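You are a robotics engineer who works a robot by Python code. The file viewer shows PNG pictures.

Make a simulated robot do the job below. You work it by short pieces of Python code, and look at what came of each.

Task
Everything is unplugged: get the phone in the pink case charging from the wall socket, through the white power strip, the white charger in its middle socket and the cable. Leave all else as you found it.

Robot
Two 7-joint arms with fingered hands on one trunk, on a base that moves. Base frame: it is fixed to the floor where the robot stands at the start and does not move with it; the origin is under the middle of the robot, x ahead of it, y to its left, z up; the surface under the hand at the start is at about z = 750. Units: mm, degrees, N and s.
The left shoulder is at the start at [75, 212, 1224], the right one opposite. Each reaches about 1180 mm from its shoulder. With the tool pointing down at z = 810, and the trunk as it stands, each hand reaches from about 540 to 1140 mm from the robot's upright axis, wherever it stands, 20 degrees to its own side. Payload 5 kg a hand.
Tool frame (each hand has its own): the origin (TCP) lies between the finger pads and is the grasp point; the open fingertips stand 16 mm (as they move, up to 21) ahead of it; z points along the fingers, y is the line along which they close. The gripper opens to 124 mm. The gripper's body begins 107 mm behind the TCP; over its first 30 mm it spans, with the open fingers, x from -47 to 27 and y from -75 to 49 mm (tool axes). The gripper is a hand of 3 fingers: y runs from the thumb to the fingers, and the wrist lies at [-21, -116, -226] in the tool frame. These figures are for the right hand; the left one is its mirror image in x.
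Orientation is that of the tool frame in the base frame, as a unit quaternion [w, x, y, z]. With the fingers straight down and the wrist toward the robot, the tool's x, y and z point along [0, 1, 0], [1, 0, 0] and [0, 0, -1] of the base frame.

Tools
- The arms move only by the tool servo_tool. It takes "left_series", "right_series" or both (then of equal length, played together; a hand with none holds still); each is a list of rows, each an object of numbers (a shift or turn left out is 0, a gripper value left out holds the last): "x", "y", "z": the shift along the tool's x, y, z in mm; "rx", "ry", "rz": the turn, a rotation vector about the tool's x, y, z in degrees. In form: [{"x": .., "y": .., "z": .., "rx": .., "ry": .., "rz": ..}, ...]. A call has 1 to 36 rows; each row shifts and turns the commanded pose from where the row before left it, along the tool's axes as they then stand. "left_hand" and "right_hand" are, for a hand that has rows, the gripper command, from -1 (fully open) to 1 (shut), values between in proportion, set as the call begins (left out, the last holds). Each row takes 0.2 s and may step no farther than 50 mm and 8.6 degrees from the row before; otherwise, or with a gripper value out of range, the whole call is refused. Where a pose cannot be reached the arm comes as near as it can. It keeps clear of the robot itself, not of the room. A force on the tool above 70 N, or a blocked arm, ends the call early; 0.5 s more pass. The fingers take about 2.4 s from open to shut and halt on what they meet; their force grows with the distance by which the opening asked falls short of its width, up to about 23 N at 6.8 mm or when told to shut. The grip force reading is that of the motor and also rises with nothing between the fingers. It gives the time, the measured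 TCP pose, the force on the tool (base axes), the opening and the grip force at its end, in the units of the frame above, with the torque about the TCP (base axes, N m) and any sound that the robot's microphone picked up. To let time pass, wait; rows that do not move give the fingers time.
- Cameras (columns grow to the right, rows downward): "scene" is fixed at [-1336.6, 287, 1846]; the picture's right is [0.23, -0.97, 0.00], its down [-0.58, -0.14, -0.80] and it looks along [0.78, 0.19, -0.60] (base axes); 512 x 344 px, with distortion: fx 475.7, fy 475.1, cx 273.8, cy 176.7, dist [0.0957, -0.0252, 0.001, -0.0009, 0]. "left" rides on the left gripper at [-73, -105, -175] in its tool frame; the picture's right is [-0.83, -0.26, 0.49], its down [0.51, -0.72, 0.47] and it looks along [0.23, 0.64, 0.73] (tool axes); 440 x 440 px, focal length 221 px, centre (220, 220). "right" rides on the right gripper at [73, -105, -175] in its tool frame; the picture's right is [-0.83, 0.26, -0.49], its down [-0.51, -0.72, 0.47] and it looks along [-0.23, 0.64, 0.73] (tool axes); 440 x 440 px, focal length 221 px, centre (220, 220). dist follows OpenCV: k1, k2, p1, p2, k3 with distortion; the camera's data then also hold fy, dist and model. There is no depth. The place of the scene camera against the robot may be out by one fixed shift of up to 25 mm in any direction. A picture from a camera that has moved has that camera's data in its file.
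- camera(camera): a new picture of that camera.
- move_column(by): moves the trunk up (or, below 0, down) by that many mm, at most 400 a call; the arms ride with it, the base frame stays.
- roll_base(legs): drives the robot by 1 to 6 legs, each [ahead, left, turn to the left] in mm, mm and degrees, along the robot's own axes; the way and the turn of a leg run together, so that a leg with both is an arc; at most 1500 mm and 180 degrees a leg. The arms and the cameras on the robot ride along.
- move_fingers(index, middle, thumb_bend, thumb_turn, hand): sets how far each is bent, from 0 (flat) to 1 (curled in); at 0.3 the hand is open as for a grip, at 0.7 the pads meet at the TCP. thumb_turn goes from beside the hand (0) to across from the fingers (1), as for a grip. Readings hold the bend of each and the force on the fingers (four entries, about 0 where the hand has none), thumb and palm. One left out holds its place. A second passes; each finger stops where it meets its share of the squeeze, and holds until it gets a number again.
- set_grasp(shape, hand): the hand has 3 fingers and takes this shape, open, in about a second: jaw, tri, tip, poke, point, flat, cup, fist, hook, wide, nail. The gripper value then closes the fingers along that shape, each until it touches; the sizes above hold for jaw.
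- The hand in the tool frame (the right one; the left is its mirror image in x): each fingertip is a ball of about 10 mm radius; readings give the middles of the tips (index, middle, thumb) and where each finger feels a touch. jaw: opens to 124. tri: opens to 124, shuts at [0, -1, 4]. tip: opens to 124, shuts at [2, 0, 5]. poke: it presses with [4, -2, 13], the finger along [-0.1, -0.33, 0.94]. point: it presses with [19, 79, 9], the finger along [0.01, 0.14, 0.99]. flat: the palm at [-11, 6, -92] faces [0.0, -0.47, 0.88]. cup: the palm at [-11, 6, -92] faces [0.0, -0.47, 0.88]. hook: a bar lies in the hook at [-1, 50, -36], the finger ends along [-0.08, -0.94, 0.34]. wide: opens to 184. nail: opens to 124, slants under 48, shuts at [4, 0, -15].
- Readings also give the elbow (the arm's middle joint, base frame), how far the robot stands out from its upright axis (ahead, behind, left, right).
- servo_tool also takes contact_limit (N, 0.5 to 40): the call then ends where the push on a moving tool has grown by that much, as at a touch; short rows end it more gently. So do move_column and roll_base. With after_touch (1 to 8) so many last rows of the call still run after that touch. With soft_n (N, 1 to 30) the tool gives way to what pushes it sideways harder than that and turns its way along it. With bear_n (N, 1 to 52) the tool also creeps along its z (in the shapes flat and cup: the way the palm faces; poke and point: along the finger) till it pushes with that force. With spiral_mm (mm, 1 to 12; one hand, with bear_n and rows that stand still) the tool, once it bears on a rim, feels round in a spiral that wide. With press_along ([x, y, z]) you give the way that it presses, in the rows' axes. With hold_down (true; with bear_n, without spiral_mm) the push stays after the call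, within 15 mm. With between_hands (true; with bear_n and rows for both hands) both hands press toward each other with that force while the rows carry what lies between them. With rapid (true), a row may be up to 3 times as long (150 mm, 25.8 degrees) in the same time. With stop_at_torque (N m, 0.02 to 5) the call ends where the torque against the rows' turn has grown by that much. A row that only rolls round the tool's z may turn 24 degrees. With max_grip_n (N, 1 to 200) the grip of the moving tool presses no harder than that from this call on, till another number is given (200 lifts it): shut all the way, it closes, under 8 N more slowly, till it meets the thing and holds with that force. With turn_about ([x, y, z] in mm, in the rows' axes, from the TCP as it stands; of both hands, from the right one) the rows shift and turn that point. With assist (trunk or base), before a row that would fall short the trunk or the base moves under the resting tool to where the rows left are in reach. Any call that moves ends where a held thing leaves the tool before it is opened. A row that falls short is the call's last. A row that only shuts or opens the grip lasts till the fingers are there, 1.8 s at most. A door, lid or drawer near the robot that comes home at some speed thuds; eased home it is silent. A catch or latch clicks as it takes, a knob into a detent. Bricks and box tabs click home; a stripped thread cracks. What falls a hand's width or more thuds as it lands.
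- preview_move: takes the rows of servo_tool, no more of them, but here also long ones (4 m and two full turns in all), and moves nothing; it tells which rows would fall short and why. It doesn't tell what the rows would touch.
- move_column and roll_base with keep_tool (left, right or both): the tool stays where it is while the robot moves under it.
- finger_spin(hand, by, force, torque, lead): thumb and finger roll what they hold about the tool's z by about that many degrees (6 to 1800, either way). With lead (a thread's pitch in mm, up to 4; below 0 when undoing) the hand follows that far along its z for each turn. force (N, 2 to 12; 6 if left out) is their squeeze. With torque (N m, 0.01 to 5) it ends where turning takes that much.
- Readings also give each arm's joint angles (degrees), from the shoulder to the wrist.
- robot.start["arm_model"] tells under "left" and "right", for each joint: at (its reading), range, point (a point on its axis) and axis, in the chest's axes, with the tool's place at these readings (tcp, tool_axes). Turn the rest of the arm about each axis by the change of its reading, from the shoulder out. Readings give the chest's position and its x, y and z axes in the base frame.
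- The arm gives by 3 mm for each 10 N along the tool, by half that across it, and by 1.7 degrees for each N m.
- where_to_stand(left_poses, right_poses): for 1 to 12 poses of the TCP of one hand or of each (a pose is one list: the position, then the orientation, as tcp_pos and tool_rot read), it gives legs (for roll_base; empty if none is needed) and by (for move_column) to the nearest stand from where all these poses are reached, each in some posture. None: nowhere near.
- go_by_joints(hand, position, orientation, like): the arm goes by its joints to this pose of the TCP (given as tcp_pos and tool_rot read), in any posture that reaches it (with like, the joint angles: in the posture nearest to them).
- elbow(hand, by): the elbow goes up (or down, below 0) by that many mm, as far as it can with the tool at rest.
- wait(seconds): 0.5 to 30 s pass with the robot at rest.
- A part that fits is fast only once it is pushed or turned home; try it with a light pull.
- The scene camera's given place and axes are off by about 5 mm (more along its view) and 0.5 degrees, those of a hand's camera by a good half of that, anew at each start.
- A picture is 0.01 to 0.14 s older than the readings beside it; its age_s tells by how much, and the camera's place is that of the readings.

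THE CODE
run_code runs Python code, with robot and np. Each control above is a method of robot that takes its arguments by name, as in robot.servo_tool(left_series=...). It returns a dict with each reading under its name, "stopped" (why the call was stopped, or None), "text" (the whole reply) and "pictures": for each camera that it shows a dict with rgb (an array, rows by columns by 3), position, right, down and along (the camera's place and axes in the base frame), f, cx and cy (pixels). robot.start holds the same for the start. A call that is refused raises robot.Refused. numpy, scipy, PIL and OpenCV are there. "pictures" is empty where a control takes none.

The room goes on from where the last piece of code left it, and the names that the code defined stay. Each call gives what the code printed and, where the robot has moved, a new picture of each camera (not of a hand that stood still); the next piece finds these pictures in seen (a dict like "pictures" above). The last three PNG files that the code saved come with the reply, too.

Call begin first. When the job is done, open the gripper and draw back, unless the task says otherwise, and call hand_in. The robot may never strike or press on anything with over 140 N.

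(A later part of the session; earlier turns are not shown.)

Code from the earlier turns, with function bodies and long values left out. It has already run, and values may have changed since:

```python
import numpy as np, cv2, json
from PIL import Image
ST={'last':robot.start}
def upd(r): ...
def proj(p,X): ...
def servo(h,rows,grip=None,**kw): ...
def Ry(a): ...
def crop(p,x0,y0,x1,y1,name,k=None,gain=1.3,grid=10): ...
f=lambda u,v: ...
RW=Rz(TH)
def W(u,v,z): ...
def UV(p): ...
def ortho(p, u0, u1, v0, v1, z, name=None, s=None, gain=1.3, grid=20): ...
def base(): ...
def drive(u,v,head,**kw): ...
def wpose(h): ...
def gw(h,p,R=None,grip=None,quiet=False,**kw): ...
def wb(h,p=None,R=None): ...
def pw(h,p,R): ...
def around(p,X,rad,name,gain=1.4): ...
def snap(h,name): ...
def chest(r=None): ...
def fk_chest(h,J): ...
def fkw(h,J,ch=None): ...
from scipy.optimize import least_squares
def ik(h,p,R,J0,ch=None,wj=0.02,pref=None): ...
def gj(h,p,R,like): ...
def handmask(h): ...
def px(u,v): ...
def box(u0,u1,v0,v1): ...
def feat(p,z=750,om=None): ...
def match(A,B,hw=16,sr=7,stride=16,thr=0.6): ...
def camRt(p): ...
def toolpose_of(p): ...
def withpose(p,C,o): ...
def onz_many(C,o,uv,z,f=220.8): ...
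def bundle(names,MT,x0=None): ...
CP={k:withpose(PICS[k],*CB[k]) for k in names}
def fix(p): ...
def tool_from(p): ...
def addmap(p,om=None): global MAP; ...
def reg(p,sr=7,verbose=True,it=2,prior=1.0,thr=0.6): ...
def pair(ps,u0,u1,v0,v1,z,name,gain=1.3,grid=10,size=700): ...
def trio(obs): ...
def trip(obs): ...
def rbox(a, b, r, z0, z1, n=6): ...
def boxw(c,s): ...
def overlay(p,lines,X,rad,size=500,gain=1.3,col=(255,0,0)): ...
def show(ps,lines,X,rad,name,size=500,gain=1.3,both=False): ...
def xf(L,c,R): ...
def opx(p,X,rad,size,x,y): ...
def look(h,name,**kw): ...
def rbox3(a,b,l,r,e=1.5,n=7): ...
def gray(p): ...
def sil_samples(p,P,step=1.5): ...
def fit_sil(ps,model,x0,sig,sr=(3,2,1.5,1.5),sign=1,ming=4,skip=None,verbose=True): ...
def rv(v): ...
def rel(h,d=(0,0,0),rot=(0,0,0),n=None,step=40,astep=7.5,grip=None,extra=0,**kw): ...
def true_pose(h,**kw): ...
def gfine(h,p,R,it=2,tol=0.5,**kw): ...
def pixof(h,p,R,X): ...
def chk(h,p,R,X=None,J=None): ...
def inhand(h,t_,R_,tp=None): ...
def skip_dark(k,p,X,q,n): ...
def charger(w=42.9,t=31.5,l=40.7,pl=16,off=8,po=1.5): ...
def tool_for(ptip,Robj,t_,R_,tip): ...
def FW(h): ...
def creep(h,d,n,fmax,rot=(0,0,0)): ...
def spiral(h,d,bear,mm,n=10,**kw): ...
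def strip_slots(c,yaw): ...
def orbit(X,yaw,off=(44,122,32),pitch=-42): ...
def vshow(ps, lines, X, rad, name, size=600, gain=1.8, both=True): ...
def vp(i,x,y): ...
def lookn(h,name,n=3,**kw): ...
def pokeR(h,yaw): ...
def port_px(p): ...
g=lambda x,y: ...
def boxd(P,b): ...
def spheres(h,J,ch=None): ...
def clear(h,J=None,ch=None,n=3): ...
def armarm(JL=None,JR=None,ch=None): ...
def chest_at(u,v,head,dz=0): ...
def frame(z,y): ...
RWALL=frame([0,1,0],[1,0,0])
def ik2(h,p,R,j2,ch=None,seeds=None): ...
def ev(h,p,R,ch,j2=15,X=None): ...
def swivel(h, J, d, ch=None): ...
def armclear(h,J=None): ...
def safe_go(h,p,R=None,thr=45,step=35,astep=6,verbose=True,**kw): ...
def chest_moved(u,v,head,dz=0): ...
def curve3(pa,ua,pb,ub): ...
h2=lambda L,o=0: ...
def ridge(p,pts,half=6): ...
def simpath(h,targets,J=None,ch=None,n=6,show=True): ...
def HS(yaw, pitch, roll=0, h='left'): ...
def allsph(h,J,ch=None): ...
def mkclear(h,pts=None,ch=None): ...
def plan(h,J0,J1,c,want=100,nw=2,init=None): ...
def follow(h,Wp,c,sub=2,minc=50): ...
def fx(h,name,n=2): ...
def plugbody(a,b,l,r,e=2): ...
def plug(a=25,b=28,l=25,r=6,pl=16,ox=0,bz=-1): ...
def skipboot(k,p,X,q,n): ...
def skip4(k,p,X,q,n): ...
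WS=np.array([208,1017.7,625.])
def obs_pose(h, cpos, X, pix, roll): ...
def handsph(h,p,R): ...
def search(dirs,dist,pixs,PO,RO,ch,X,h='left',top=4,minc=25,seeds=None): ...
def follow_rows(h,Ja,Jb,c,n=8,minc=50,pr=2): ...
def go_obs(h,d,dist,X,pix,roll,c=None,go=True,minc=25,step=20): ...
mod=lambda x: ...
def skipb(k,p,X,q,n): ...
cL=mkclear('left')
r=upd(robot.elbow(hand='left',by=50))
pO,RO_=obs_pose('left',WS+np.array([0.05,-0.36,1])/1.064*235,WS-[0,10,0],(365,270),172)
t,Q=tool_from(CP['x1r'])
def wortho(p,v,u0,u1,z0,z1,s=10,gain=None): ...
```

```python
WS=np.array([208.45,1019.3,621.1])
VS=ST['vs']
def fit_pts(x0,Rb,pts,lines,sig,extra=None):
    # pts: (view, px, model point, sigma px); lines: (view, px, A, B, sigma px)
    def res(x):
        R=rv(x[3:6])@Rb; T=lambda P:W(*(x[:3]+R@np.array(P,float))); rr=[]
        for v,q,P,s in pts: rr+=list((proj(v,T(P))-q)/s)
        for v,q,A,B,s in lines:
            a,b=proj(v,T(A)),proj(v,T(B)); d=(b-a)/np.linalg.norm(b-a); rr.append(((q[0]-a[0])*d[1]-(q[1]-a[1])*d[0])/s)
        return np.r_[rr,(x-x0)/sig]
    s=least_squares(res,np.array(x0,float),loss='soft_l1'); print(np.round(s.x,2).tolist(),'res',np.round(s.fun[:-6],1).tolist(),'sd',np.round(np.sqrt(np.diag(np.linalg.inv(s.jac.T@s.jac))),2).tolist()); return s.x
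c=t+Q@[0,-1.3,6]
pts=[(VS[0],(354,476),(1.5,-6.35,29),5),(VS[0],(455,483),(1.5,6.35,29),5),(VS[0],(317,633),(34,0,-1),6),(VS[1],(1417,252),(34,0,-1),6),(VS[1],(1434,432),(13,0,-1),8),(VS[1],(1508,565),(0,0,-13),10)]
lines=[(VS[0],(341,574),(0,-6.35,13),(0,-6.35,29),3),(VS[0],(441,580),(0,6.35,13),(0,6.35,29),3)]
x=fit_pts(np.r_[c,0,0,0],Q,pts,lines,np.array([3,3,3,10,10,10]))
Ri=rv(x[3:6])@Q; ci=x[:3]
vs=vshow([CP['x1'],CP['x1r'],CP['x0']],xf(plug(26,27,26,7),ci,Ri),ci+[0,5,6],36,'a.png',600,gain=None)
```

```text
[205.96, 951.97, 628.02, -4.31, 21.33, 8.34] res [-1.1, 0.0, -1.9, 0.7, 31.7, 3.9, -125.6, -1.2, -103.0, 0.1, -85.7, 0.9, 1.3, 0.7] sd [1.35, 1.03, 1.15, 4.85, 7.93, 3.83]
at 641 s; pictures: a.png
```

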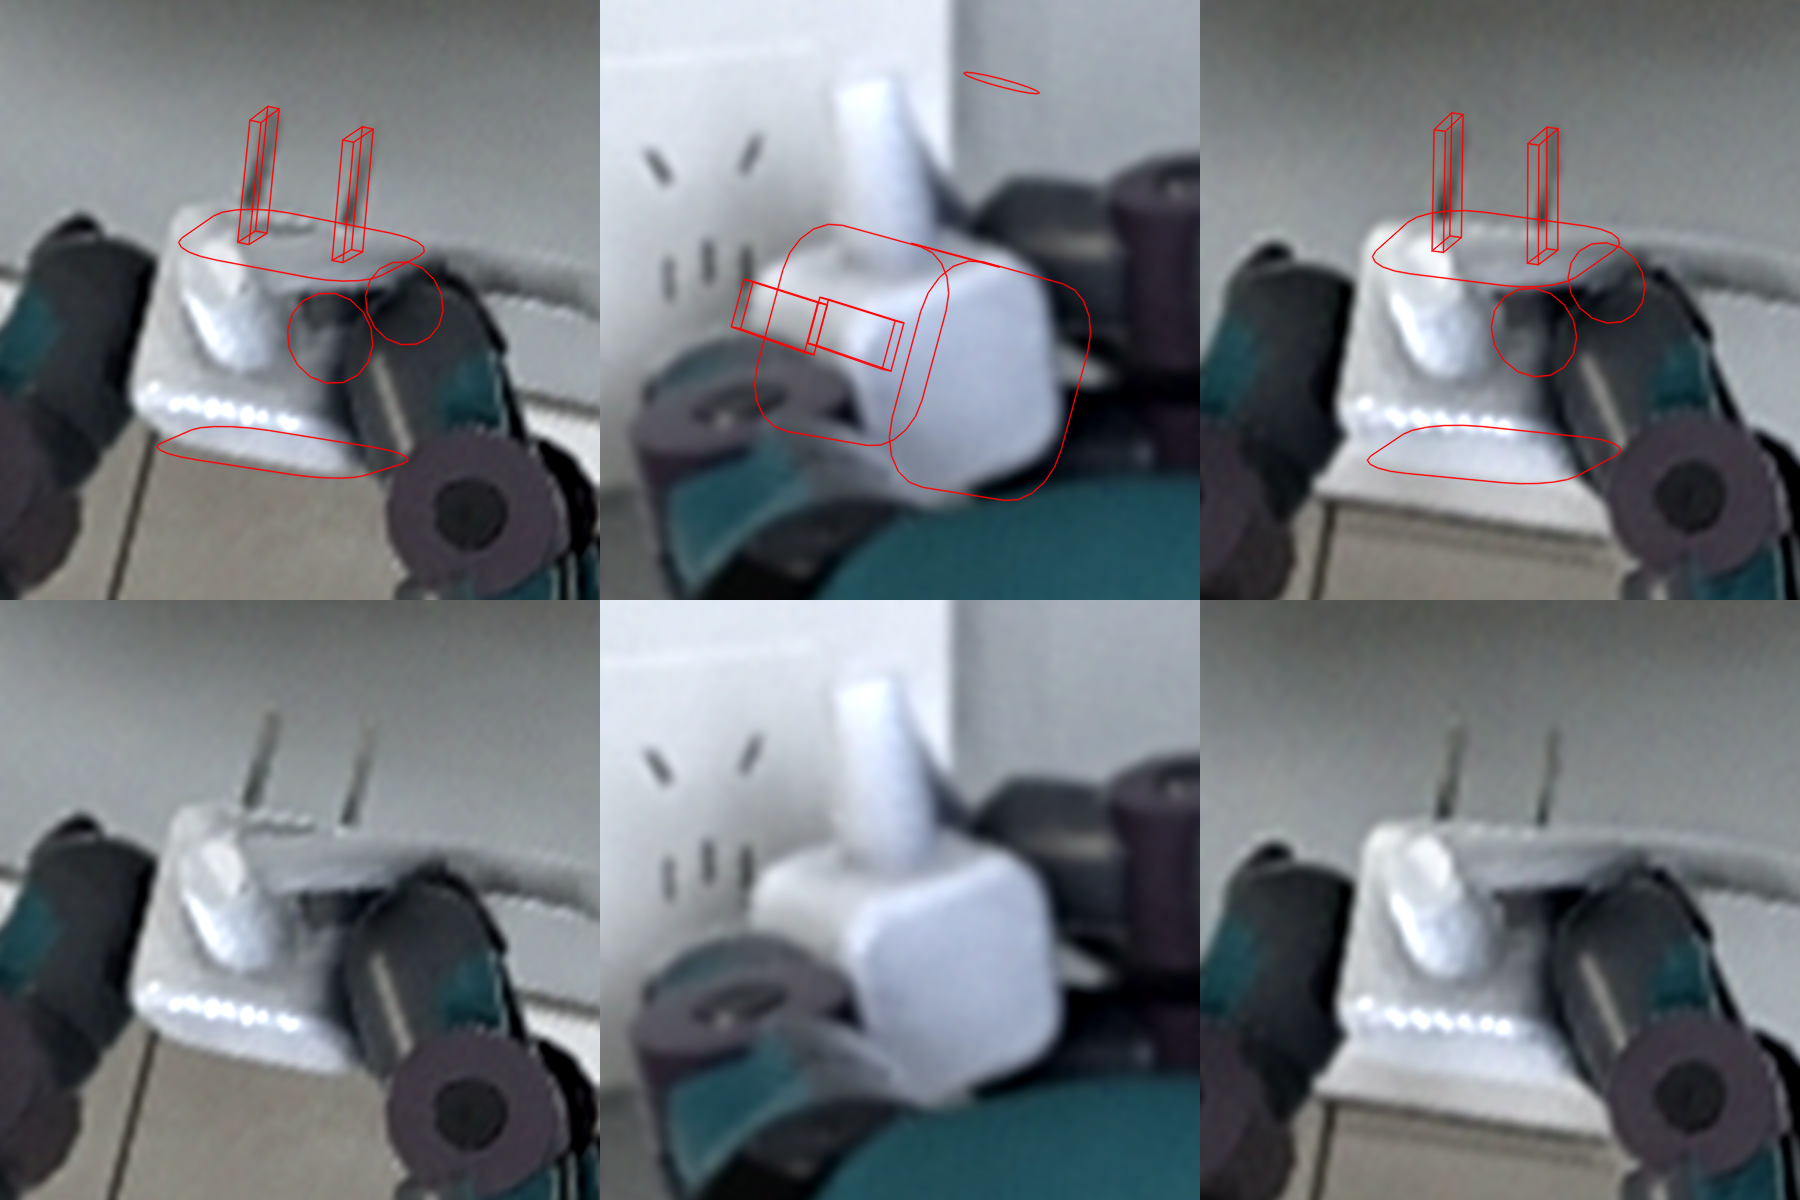

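```python
pts=[(VS[0],(354,476),(1.5,-6.35,29),5),(VS[0],(455,483),(1.5,6.35,29),5),(VS[0],(317,633),(34,0,-1),6),(VS[1],(517,252),(34,0,-1),6),(VS[1],(534,432),(13,0,-1),8),(VS[1],(608,565),(0,0,-13),10)]
x=fit_pts(np.r_[c,0,0,0],Q,pts,lines,np.array([3,3,3,10,10,10]))
Ri=rv(x[3:6])@Q; ci=x[:3]
vs=vshow([CP['x1'],CP['x1r'],CP['x0']],xf(plug(26,27,26,7),ci,Ri),ci+[0,5,6],36,'a.png',600,gain=None,both=False)
```

```text
[202.99, 952.24, 627.97, -3.99, -7.29, 0.53] res [-0.2, -0.1, -0.2, 0.1, 0.7, 0.4, -1.6, -1.5, 0.1, 0.7, 0.1, 1.4, -0.3, 0.7] sd [0.5, 0.46, 0.88, 1.13, 1.52, 1.42]
at 641 s; pictures: a.png
```

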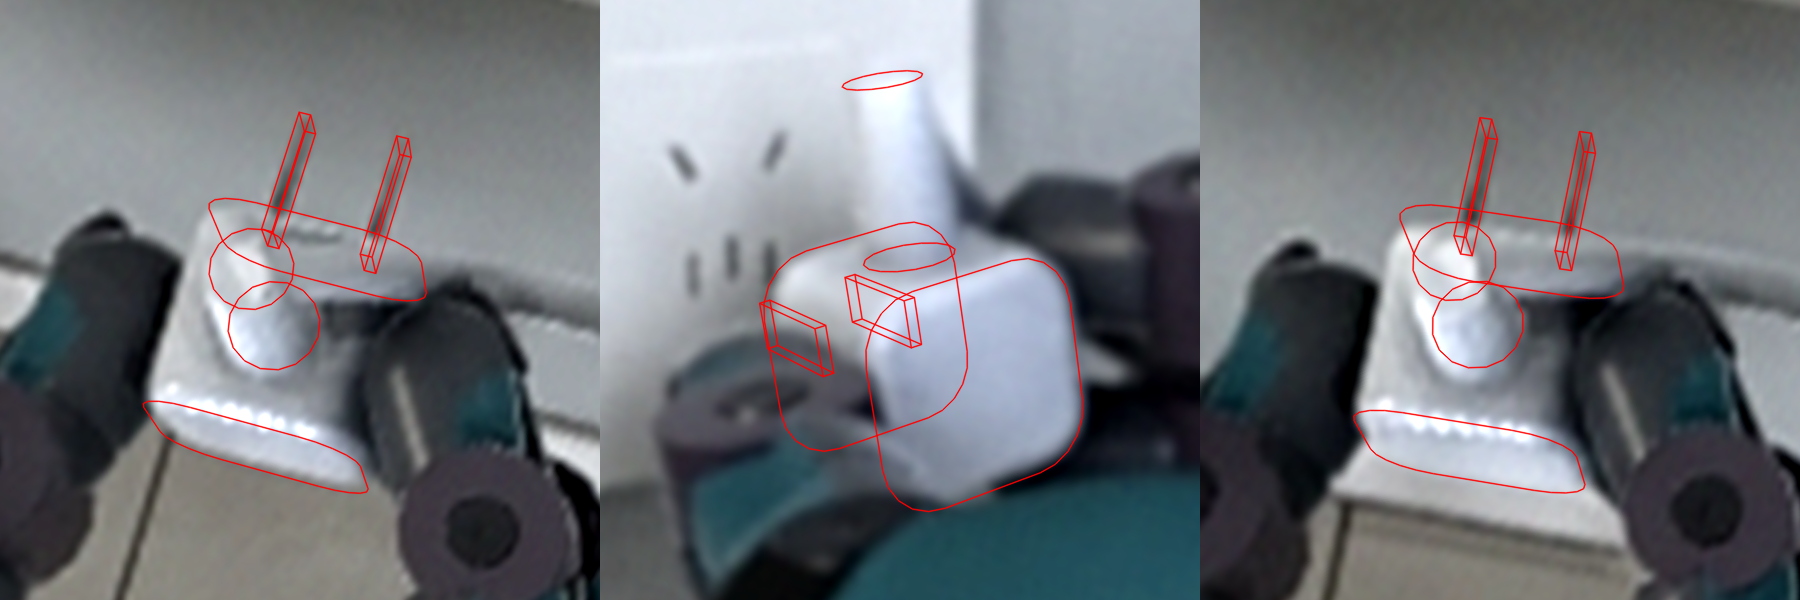

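```python
print(wpose('right'), wpose('left'))
print(ci, Ri, t, Q, WS)
print([k for k in ST['last'].keys()])
```

```text
(array([204.8, 945.5, 625.9]), array([[-0.,  1.,  0.],
       [-0., -0.,  1.],
       [ 1.,  0.,  0.]])) (array([100.7, 920.6, 711.2]), array([[-0.6, -0.8,  0. ],
       [-0.8,  0.6,  0. ],
       [-0. , -0. , -1. ]]))
[203.  952.2 628. ] [[-0.1  1.  -0. ]
 [ 0.1  0.   1. ]
 [ 1.   0.1 -0.1]] [205.  945.1 625.7] [[-0.  1.  0.]
 [-0. -0.  1.]
 [ 1.  0.  0.]] [ 208.4 1019.3  621.1]
['stopped', 'text', 'clock', 'left_tcp_pos', 'left_tool_rot', 'left_ft_force', 'left_moment', 'left_width', 'left_gripper_force', 'left_shape', 'left_bend', 'left_finger forces', 'left_fingertips', 'left_joint angles', 'left_elbow', 'right_tcp_pos', 'right_tool_rot', 'right_ft_force', 'right_moment', 'right_width', 'right_gripper_force', 'right_shape', 'right_bend', 'right_finger forces', 'right_fingertips', 'right_touch', 'right_joint angles', 'right_elbow', "left joints allow a turn about the tool's z of", 'trunk travel left (down, up)', 'robot x, y, heading', 'stands out', 'chest position', 'chest axes', 'pictures']
at 641 s; pictures: none, as the robot has not moved
```

```python
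np.set_printoptions(precision=2,suppress=True)
t_=Q.T@(ci-t); R_=Q.T@Ri; TIP=np.array([0,0,29.])
print(t_,R_)
p,R=tool_for(WS+[0,-14,0],RWALL,t_,R_,TIP); print(p,R)
print(pw('right',p,R) if False else '')
r=gw('right',p,R,step=8,astep=2,contact_limit=8)
print(r['stopped'],FW('right'),r['right_joint angles'],r['right_width'])
a=fx('left','y1l'); b=fx('right','y1r')
tp,Qp=tool_from(b) if False else (None,None)
```

```text
[ 2.24 -1.99  7.11] [[ 0.99  0.13 -0.07]
 [-0.13  0.99 -0.  ]
 [ 0.07  0.01  1.  ]]
[210.04 969.35 618.14] [[ 0.13  0.99  0.01]
 [-0.07 -0.    1.  ]
 [ 0.99 -0.13  0.07]]

right uvz [209.26 968.93 617.4 ] F [-0.16 -1.01 -0.3 ] M [-0.0, 0.04, 0.02] w 14.4 g 16.6 stop: None
    err [-0.78 -0.43 -0.74] [-0.3   0.08  0.14] J [55.3, -1.4, -50.2, 54.4, 96.4, 51.9, 29.3] elbow [175.33 346.09 759.8 ]
None [-0.16 -1.01 -0.3 ] [55.3, -1.4, -50.2, 54.4, 96.4, 51.9, 29.3] 14.4
at 643 s; pictures: scene, right
```

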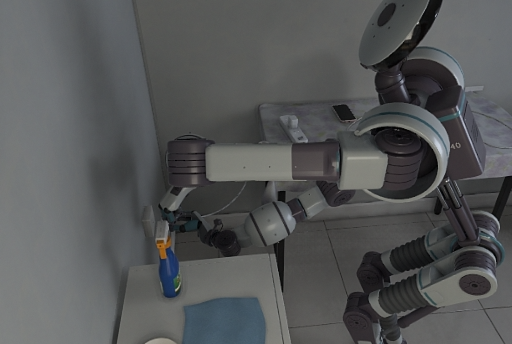

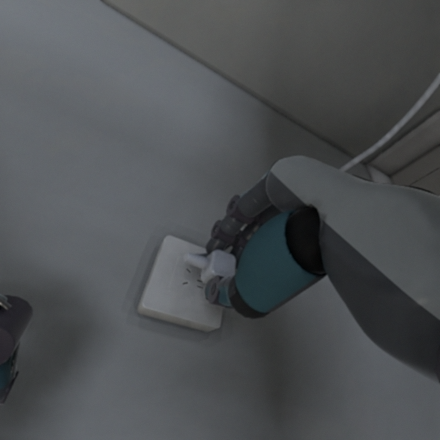

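```python
def plugpose():
    p,R=wpose('right'); return p+R@t_,R@R_
def slots(c=WS):
    return [np.array([[c[0]+s*6.35,c[1],c[2]-3.5],[c[0]+s*6.35,c[1],c[2]+3.5]]) for s in (-1,1)]
c_,Rp=plugpose(); print(c_,c_+Rp@TIP)
vshow([CP['y1l'],CP['y1r']],xf(plug(26,27,26),c_,Rp)+slots(),WS+[0,-18,0],50,'a.png',size=600,gain=None)
```

```text
[207.66 975.88 620.32] [ 207.59 1004.88  620.17]
at 643 s; pictures: a.png
```

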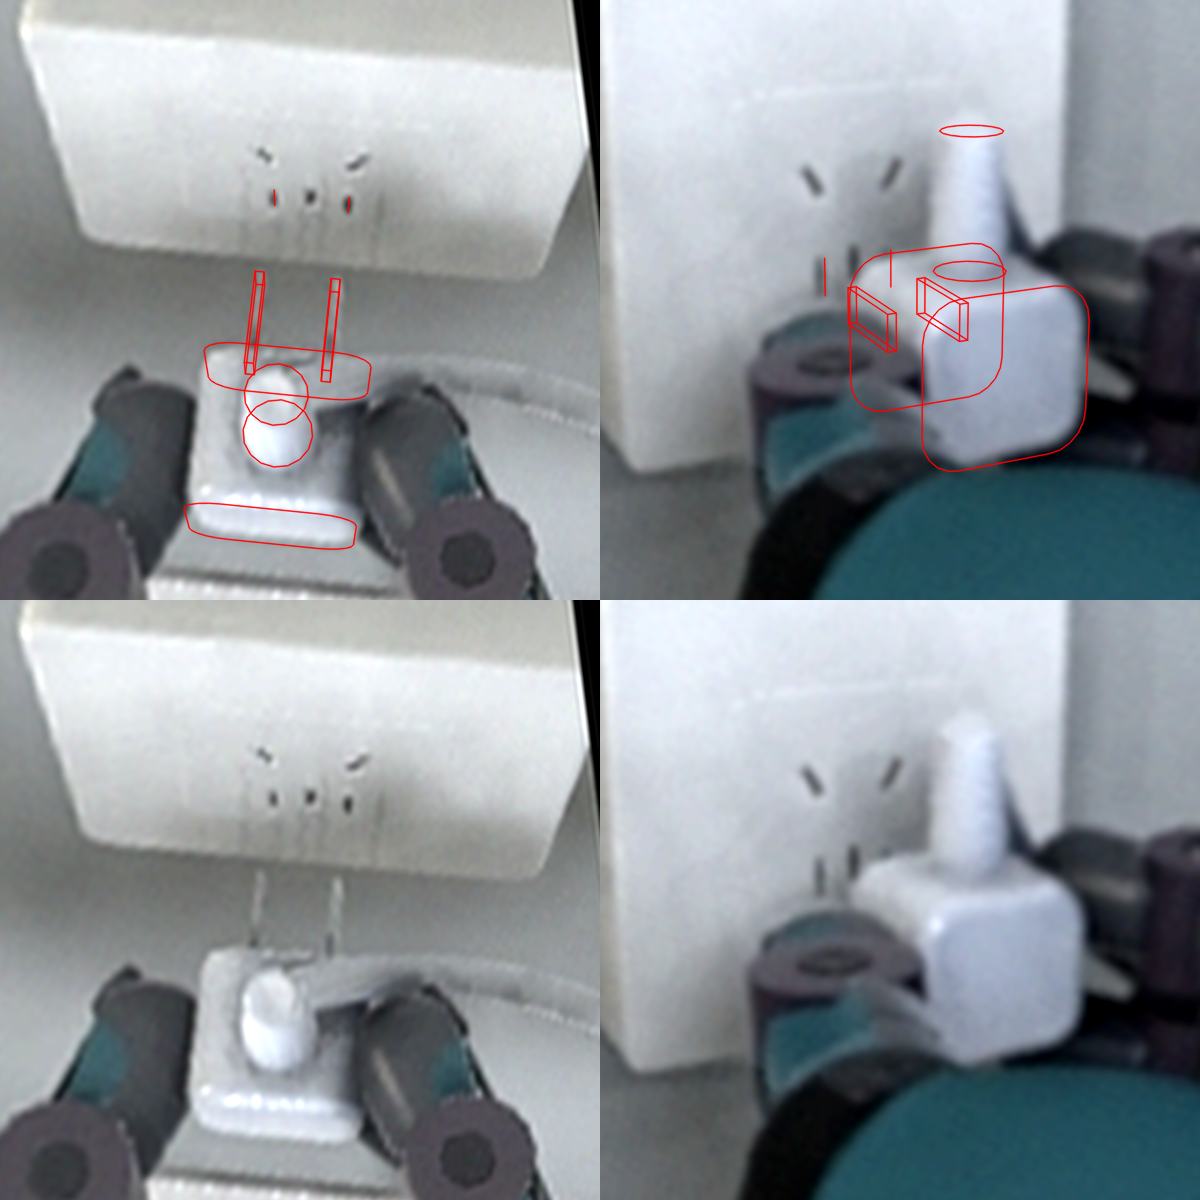

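```python
p,R=tool_for(WS+[0,-3.5,0],RWALL,t_,R_,TIP)
r=gw('right',p,R,step=4,astep=2,contact_limit=5)
r=rel('right',(0,0,0),extra=3); print(r['right_mean force'])
a=fx('left','y2l',4); b=fx('right','y2r',3)
c_,Rp=plugpose(); print(c_,c_+Rp@TIP)
vshow([CP['y2l'],CP['y2r']],xf(plug(26,27,26),c_,Rp)+slots(),WS+[0,-8,0],28,'a.png',size=600,gain=None)
```

```text
right uvz [209.59 981.29 618.2 ] F [ 1.16  0.53 -0.8 ] M [-0.01, 0.03, 0.04] w 14.3 g 16.5 stop: None
    err [-0.45  1.43  0.06] [ 0.23 -0.01 -0.36] J [58.0, -1.7, -53.9, 51.5, 98.9, 54.2, 31.2] elbow [178.4 361.8 772.7]
[0.17, -0.09, -0.5]
[208.12 988.42 620.89] [ 208.3  1017.42  621.  ]
at 645 s; pictures: scene, right, a.png
```

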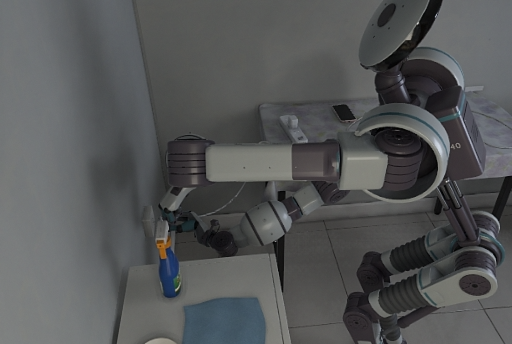

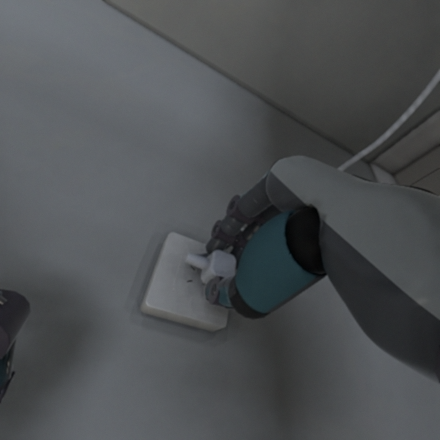

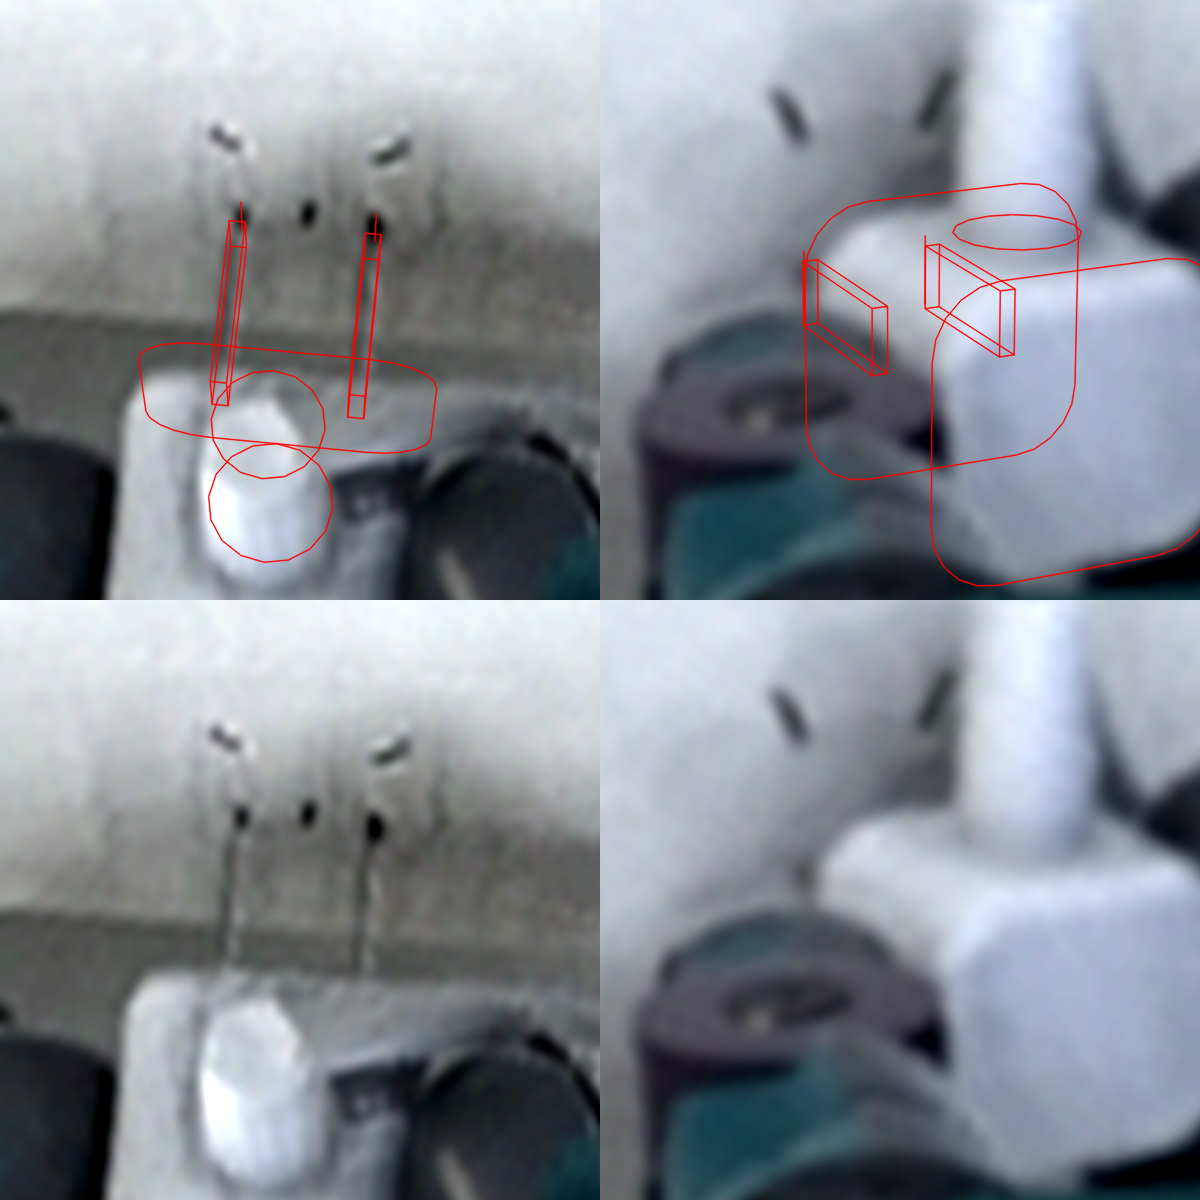

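```python
def stepw(h,d,rot=(0,0,0),extra=3,**kw):
    # step from the commanded pose, in room axes
    p,R=wpose(h); a=R.T@np.array(d,float); b=R.T@np.array(rot,float)
    r=servo(h,[dict(x=float(a[0]),y=float(a[1]),z=float(a[2]),rx=float(b[0]),ry=float(b[1]),rz=float(b[2]))]+[{}]*extra,**kw)
    print(wpose(h)[0],'F',FW(h),'M',np.round(UV(r[h+'_moment']),2).tolist(),r[h+'_width'],r['stopped'] or '',r.get('sound',''))
    return r
stepw('right',(0.3,0.8,0))
for i in range(7):
    stepw('right',(0,0.8,0))
    if FW('right')[1]<-4: break
```

```text
[210.57 983.06 617.9 ] F [ 0.48  0.14 -1.1 ] M [-0.02, 0.03, 0.01] 14.3  
[212.54 983.18 618.1 ] F [ 0.49  0.46 -0.9 ] M [-0.02, 0.02, -0.03] 14.3  
[212.57 983.27 618.1 ] F [-0.55 -1.18 -0.3 ] M [0.04, 0.01, -0.03] 14.3  
[209.83 983.65 617.3 ] F [-0.3  -0.53 -0.6 ] M [-0.01, -0.02, 0.0] 14.3  
[209.83 984.5  616.8 ] F [ 0.33 -0.55 -0.3 ] M [-0.0, 0.04, 0.0] 14.3  
[210.16 984.81 617.2 ] F [-0.42 -3.15 -0.6 ] M [-0.02, 0.05, 0.07] 14.7  
[209.79 984.1  618.5 ] F [-0.67 -4.66 -0.4 ] M [-0.01, 0.03, 0.04] 15.0
at 651 s; pictures: scene, right
```

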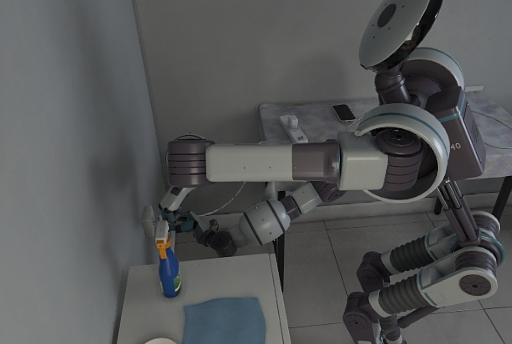

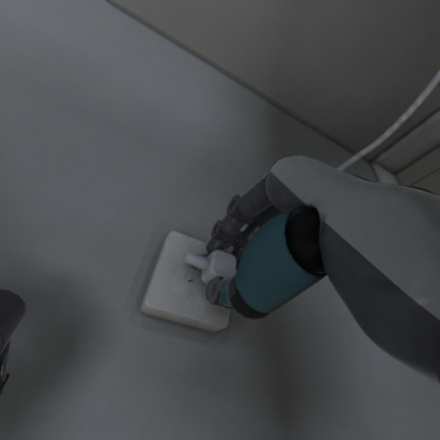

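```python
a=fx('left','y3l',4); b=fx('right','y3r',3)
c_,Rp=plugpose(); print(c_,c_+Rp@TIP)
vshow([CP['y2l'],CP['y3l']],slots(),WS+[0,-8,0],24,'a.png',size=600,gain=None)
vshow([CP['y2r'],CP['y3r']],slots(),WS+[0,-20,0],40,'b.png',size=500,gain=None,both=False)
```

```text
[208.24 991.04 621.49] [ 208.42 1020.04  621.6 ]
at 651 s; pictures: a.png, b.png
```

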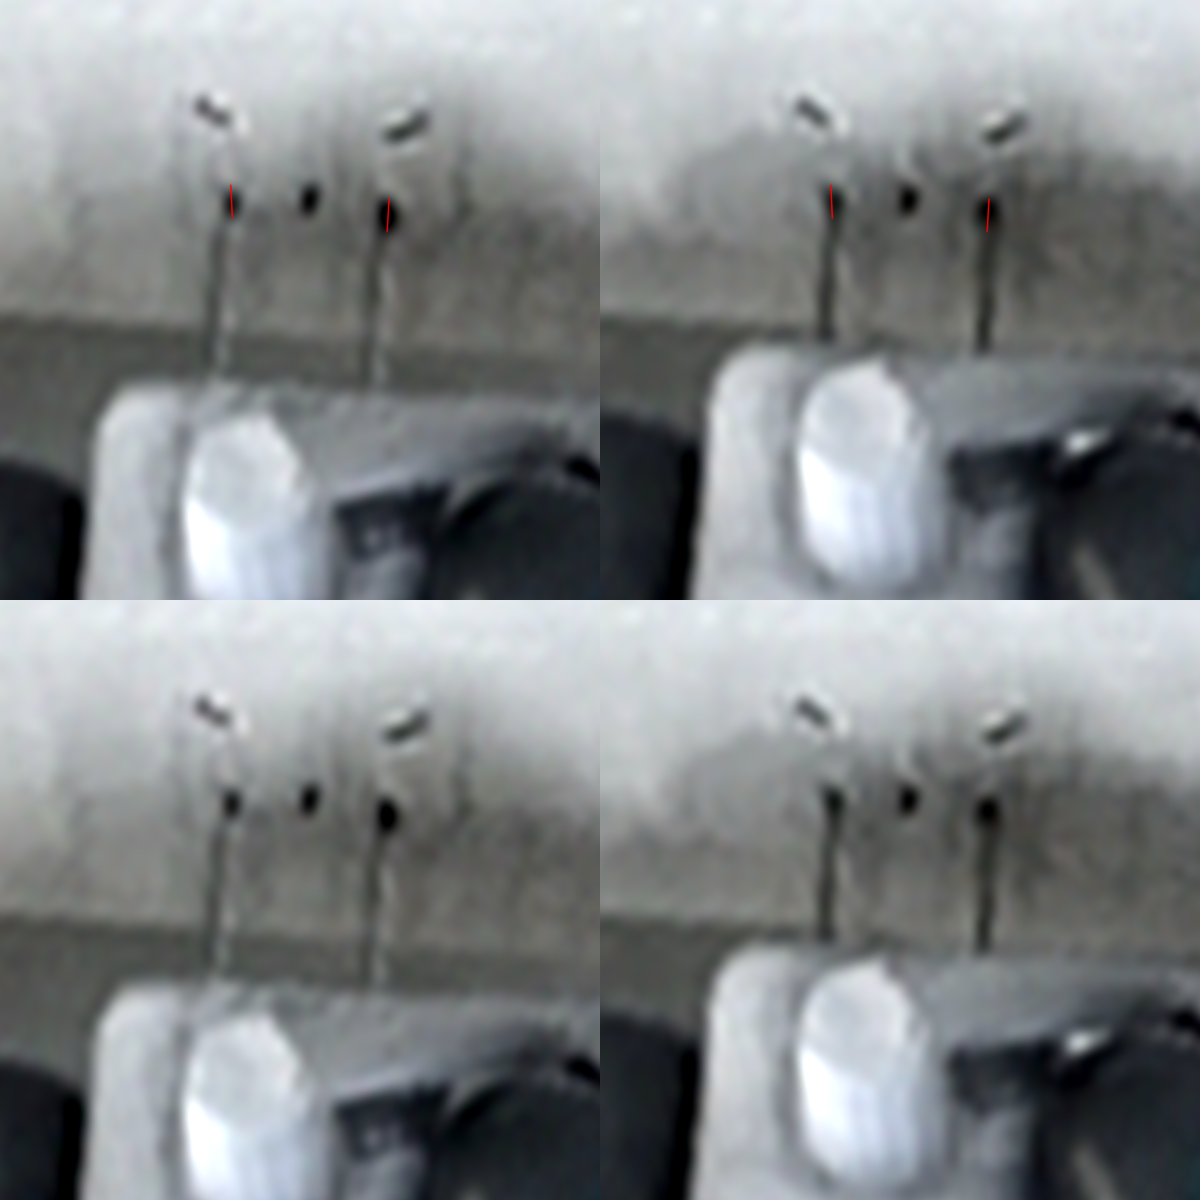

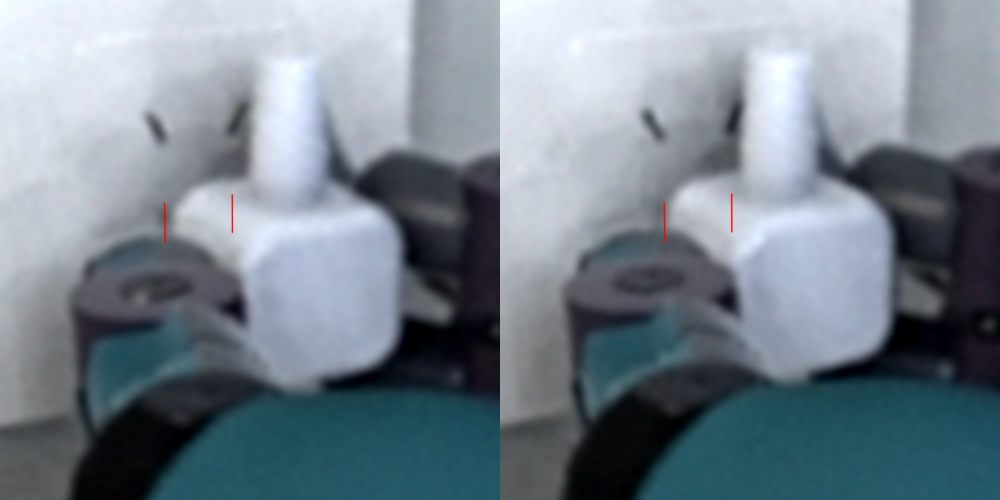

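```python
def row(h,d,rot=(0,0,0)):
    p,R=wpose(h); a=R.T@np.array(d,float); b=R.T@np.array(rot,float)
    return dict(x=float(a[0]),y=float(a[1]),z=float(a[2]),rx=float(b[0]),ry=float(b[1]),rz=float(b[2]))
def MF(h): return UV(ST['last'][h+'_mean force'])
cur=np.zeros(2)
def tap(h,uz,ax=np.array([0,1.,0]),e1=np.array([1.,0,0]),e2=np.array([0,0,1.]),back=3.8):
    global cur
    d=np.array(uz,float)-cur; cur=np.array(uz,float)
    rows=[row(h,-ax*back),{},row(h,e1*d[0]+e2*d[1]),{},row(h,ax*back/2),row(h,ax*back/2)]+[{}]*4
    r=servo(h,rows); F=MF(h)
    print(cur,'F',F,'pos',wpose(h)[0],r[h+'_width'],r['stopped'] or '',r.get('sound',''))
    return -F@ax
found=False
for z in [0,-0.55,0.55,-1.1,1.1]:
    for u in [0,-0.45,0.45]:
        f=tap('right',(u,z))
        if f<2.0: found=True;break
    if found: break
print(found)
```

```text
[0. 0.] F [ 0.04 -3.41 -0.58] pos [210.32 984.11 618.1 ] 15.1  
[-0.45  0.  ] F [-0.52 -4.39 -0.9 ] pos [211.8  984.63 620.  ] 13.9  
[0.45 0.  ] F [ 0.06 -3.52 -0.52] pos [213.41 984.67 617.8 ] 14.0  
[ 0.   -0.55] F [-0.19 -4.03 -0.79] pos [212.05 984.75 618.7 ] 13.7  
[-0.45 -0.55] F [ 0.01 -4.05 -1.29] pos [211.89 984.59 618.8 ] 12.7  
[ 0.45 -0.55] F [-0.77 -4.57 -0.7 ] pos [213.97 985.31 616.9 ] 12.3  
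[0.   0.55] F [-0.92 -3.44 -0.71] pos [212.44 984.07 618.3 ] 12.5  
[-0.45  0.55] F [ 0.09 -4.6  -0.69] pos [212.57 984.13 617.8 ] 11.5  
[0.45 0.55] F [ 0.21 -3.02 -0.62] pos [211.39 984.67 617.8 ] 10.7  
[ 0.  -1.1] F [-0.32 -3.86 -1.49] pos [212.73 985.13 617.  ] 10.0  
[-0.45 -1.1 ] F [-0.35 -3.52 -0.79] pos [212.36 985.27 617.1 ] 9.9  
[ 0.45 -1.1 ] F [ 0.16 -3.77 -1.1 ] pos [213.08 985.22 616.8 ] 9.6  
[0.  1.1] F [-0.28 -4.76 -0.99] pos [213.51 983.78 619.2 ] 10.1  
[-0.45  1.1 ] F [-0.56 -4.5  -0.16] pos [212.23 985.21 620.4 ] 9.8  
[0.45 1.1 ] F [-0.03 -4.05 -1.32] pos [212.92 985.92 619.4 ] 9.1  
False
at 683 s; pictures: scene, right
```

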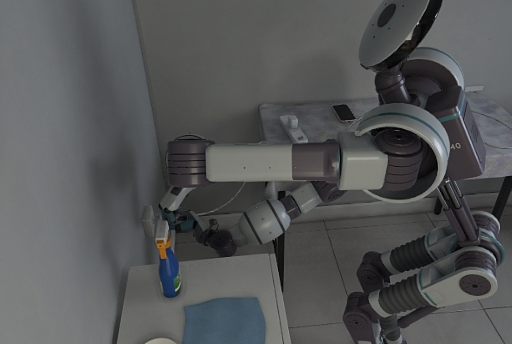

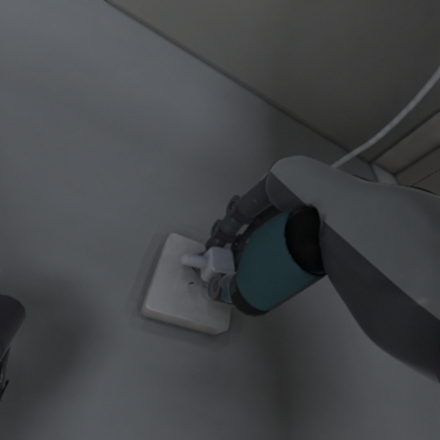

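```python
r=ST['last']; print(r['right_fingertips'],r['right_finger forces'],r['right_touch'],r['right_bend'],r['right_gripper_force'])
a=fx('left','y4l',4); b=fx('right','y4r',3)
vshow([CP['y3l'],CP['y4l']],slots(),WS+[0,-18,0],40,'a.png',size=600,gain=None,both=False)
vshow([CP['y3r'],CP['y4r']],slots(),WS+[0,-25,0],45,'b.png',size=600,gain=None,both=False)
```

```text
[[13.8, 20.2, 5.9], [-13.0, 11.0, 3.6], [-1.7, -18.2, 3.7]] [18.6, 14.1, 0.0, 0.0, 22.5, 0.0] [[12.6, 13.9, 6.7], [-7.1, 8.1, 7.5], [0.1, -10.6, 3.6]] [0.61, 0.7, 0.65, 1.0] 22.6
at 683 s; pictures: a.png, b.png
```

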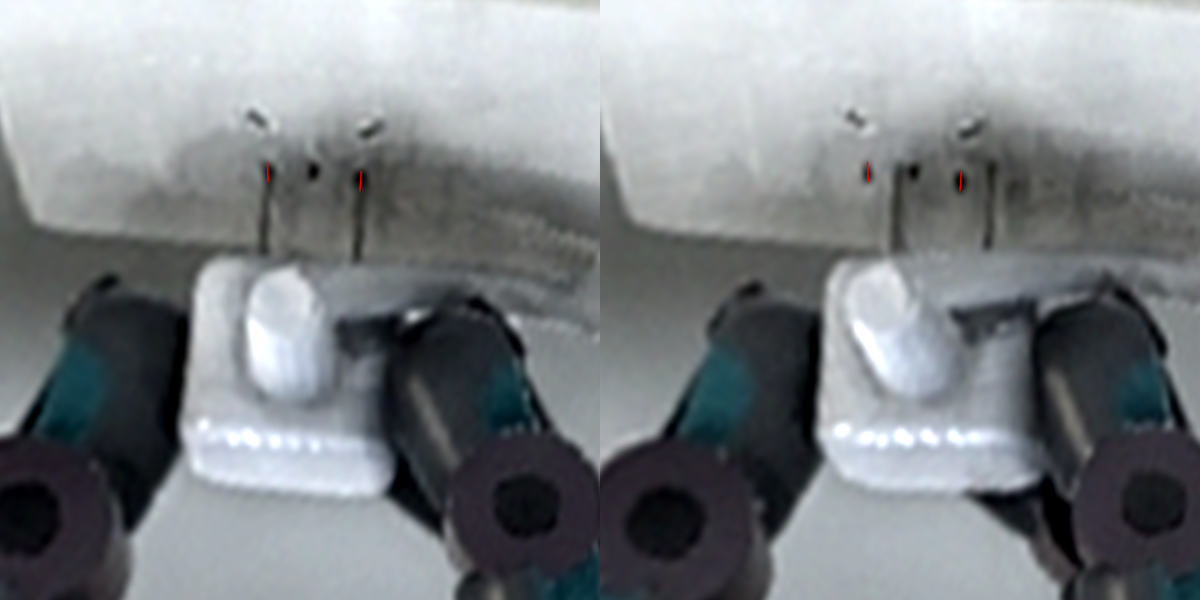

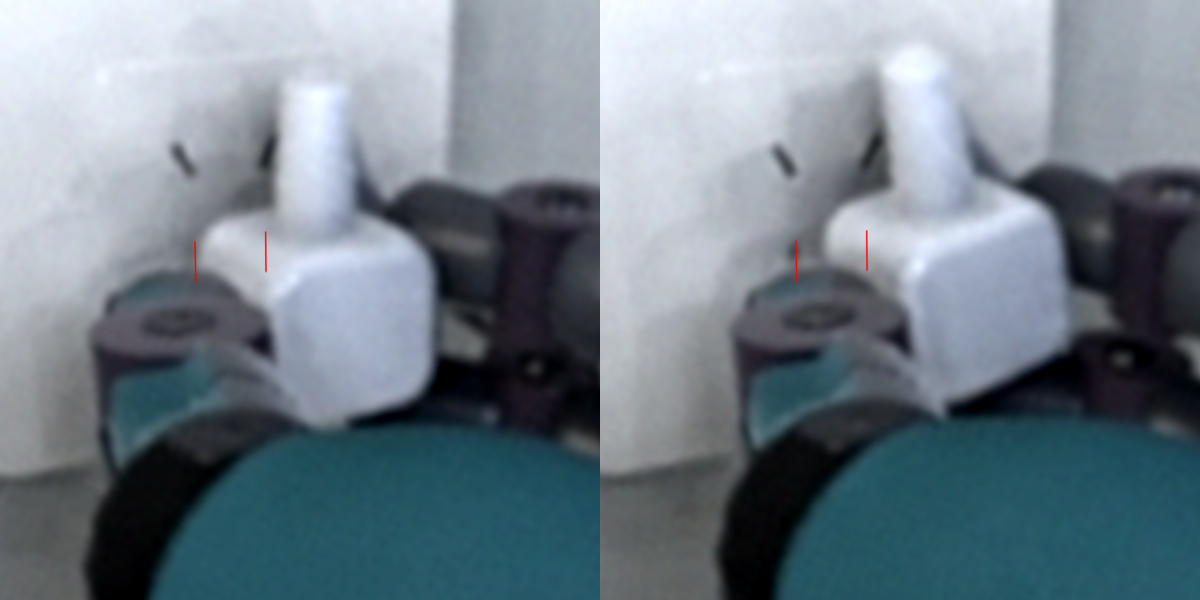

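```python
stepw('right',(0,-7,0))
for i in range(4):
    r=upd(robot.wait(seconds=2)); print(r['right_width'],r['right_fingertips'],r['right_finger forces'],r['right_touch'],wpose('right')[0])
a=fx('left','y5l',4); b=fx('right','y5r',3)
vshow([CP['y5l'],CP['y5r']],slots(),WS+[0,-22,0],40,'a.png',size=700,gain=None,both=False)
```

```text
[214.27 978.37 619.6 ] F [ 0.19 -0.07 -0.1 ] M [0.01, 0.03, 0.01] 9.1  
9.1 [[13.8, 20.2, 5.9], [-13.0, 11.0, 3.6], [-1.9, -19.1, 4.0]] [18.7, 10.8, 0.0, 0.0, 22.9, 0.0] [[12.6, 14.2, 6.8], [-6.5, 7.5, 6.2], [-0.1, -11.2, 4.3]] [214.24 978.28 619.6 ]
9.8 [[13.8, 20.2, 5.9], [-13.0, 11.0, 3.6], [-2.9, -18.0, 2.9]] [18.8, 12.9, 0.0, 0.0, 21.7, 0.0] [[10.4, 13.8, 5.5], [-7.3, 8.2, 6.7], [-1.3, -11.7, 3.6]] [214.27 978.37 619.6 ]
9.8 [[13.8, 20.2, 5.9], [-13.0, 11.0, 3.6], [-2.9, -18.0, 2.9]] [18.8, 12.9, 0.1, 0.0, 21.7, 0.0] [[11.0, 15.6, 5.9], [-7.2, 7.6, 7.3], [-0.9, -11.0, 3.5]] [214.27 978.37 619.6 ]
9.8 [[13.8, 20.2, 5.9], [-13.0, 11.0, 3.6], [-2.9, -18.0, 2.9]] [18.8, 12.9, 0.0, 0.0, 21.7, 0.0] [[11.2, 13.7, 6.2], [-6.9, 8.1, 7.1], [-1.0, -11.2, 4.4]] [214.24 978.28 619.6 ]
at 692 s; pictures: scene, right, a.png
```

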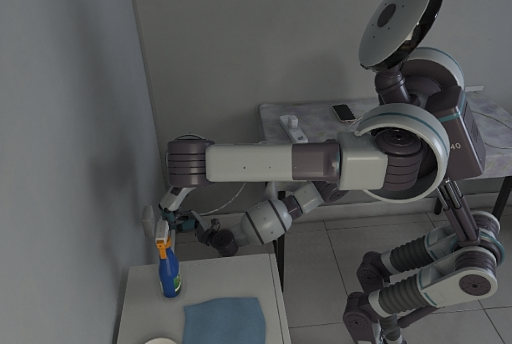

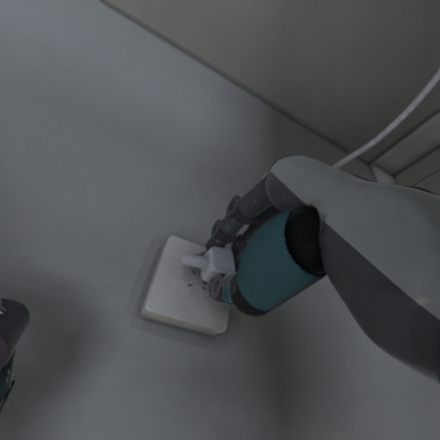

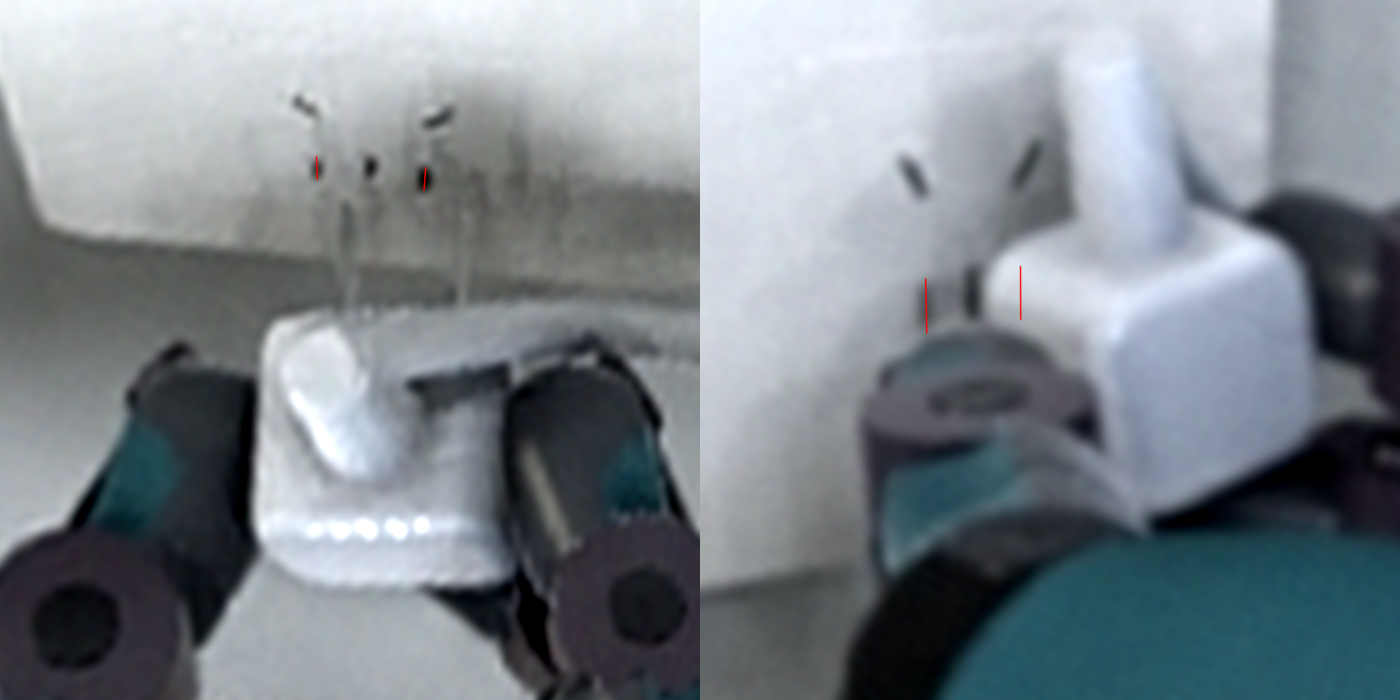

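```python
vs=ST['vs']; L,Rv=vs
pts=[(L,np.array([325,368.]),(34,0,-1),6),(Rv,np.array([398,52.]),(34,0,-1),6),(Rv,np.array([438,240.]),(13,0,-1),6),
     (Rv,np.array([512,382.]),(0,0,-13),5),(L,np.array([344,200.]),(3,-6.35,29),8)]
lines=[(L,(351,300),(0,-6.35,13),(0,-6.35,29),2),(L,(346,215),(0,-6.35,13),(0,-6.35,29),2),(L,(463,295),(0,6.35,13),(0,6.35,29),2),(L,(467,200),(0,6.35,13),(0,6.35,29),3),
       (L,(312,530),(12,-5,-12),(12,5,-12),3),(L,(425,523),(12,-5,-12),(12,5,-12),3),
       (Rv,(450,300),(12,-5,-12.5),(12,5,-12.5),3),(Rv,(550,260),(12,-5,-12.5),(12,5,-12.5),3),
       (Rv,(416,350),(-5,-12.5,-12.5),(5,-12.5,-12.5),3),(Rv,(428,450),(-5,-12.5,-12.5),(5,-12.5,-12.5),3),
       (Rv,(608,310),(-5,13,-12),(5,13,-12),3),(Rv,(613,400),(-5,13,-12),(5,13,-12),3)]
c_,Rp=plugpose()
x=fit_pts(np.r_[c_,0,-10,0],RWALL,pts,lines,np.array([5,5,5,10,10,10.]))
c5=x[:3];R5=rv(x[3:6])@RWALL
vshow([CP['y5l'],CP['y5r']],xf(plug(26,27,26),c5,R5)+slots(),WS+[0,-22,0],40,'a.png',size=700,gain=None,both=False)
```

```text
[215.75, 986.09, 624.24, 2.96, -13.43, 5.36] res [0.9, 0.1, 1.4, 0.7, 0.2, 0.0, 2.0, -0.2, 0.1, -0.9, -0.3, 2.6, -1.7, -2.5, -0.7, -0.0, 0.7, -0.9, -2.9, -0.5, 0.7, 3.1] sd [0.22, 0.48, 0.39, 1.46, 1.16, 0.74]
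at 692 s; pictures: a.png
```

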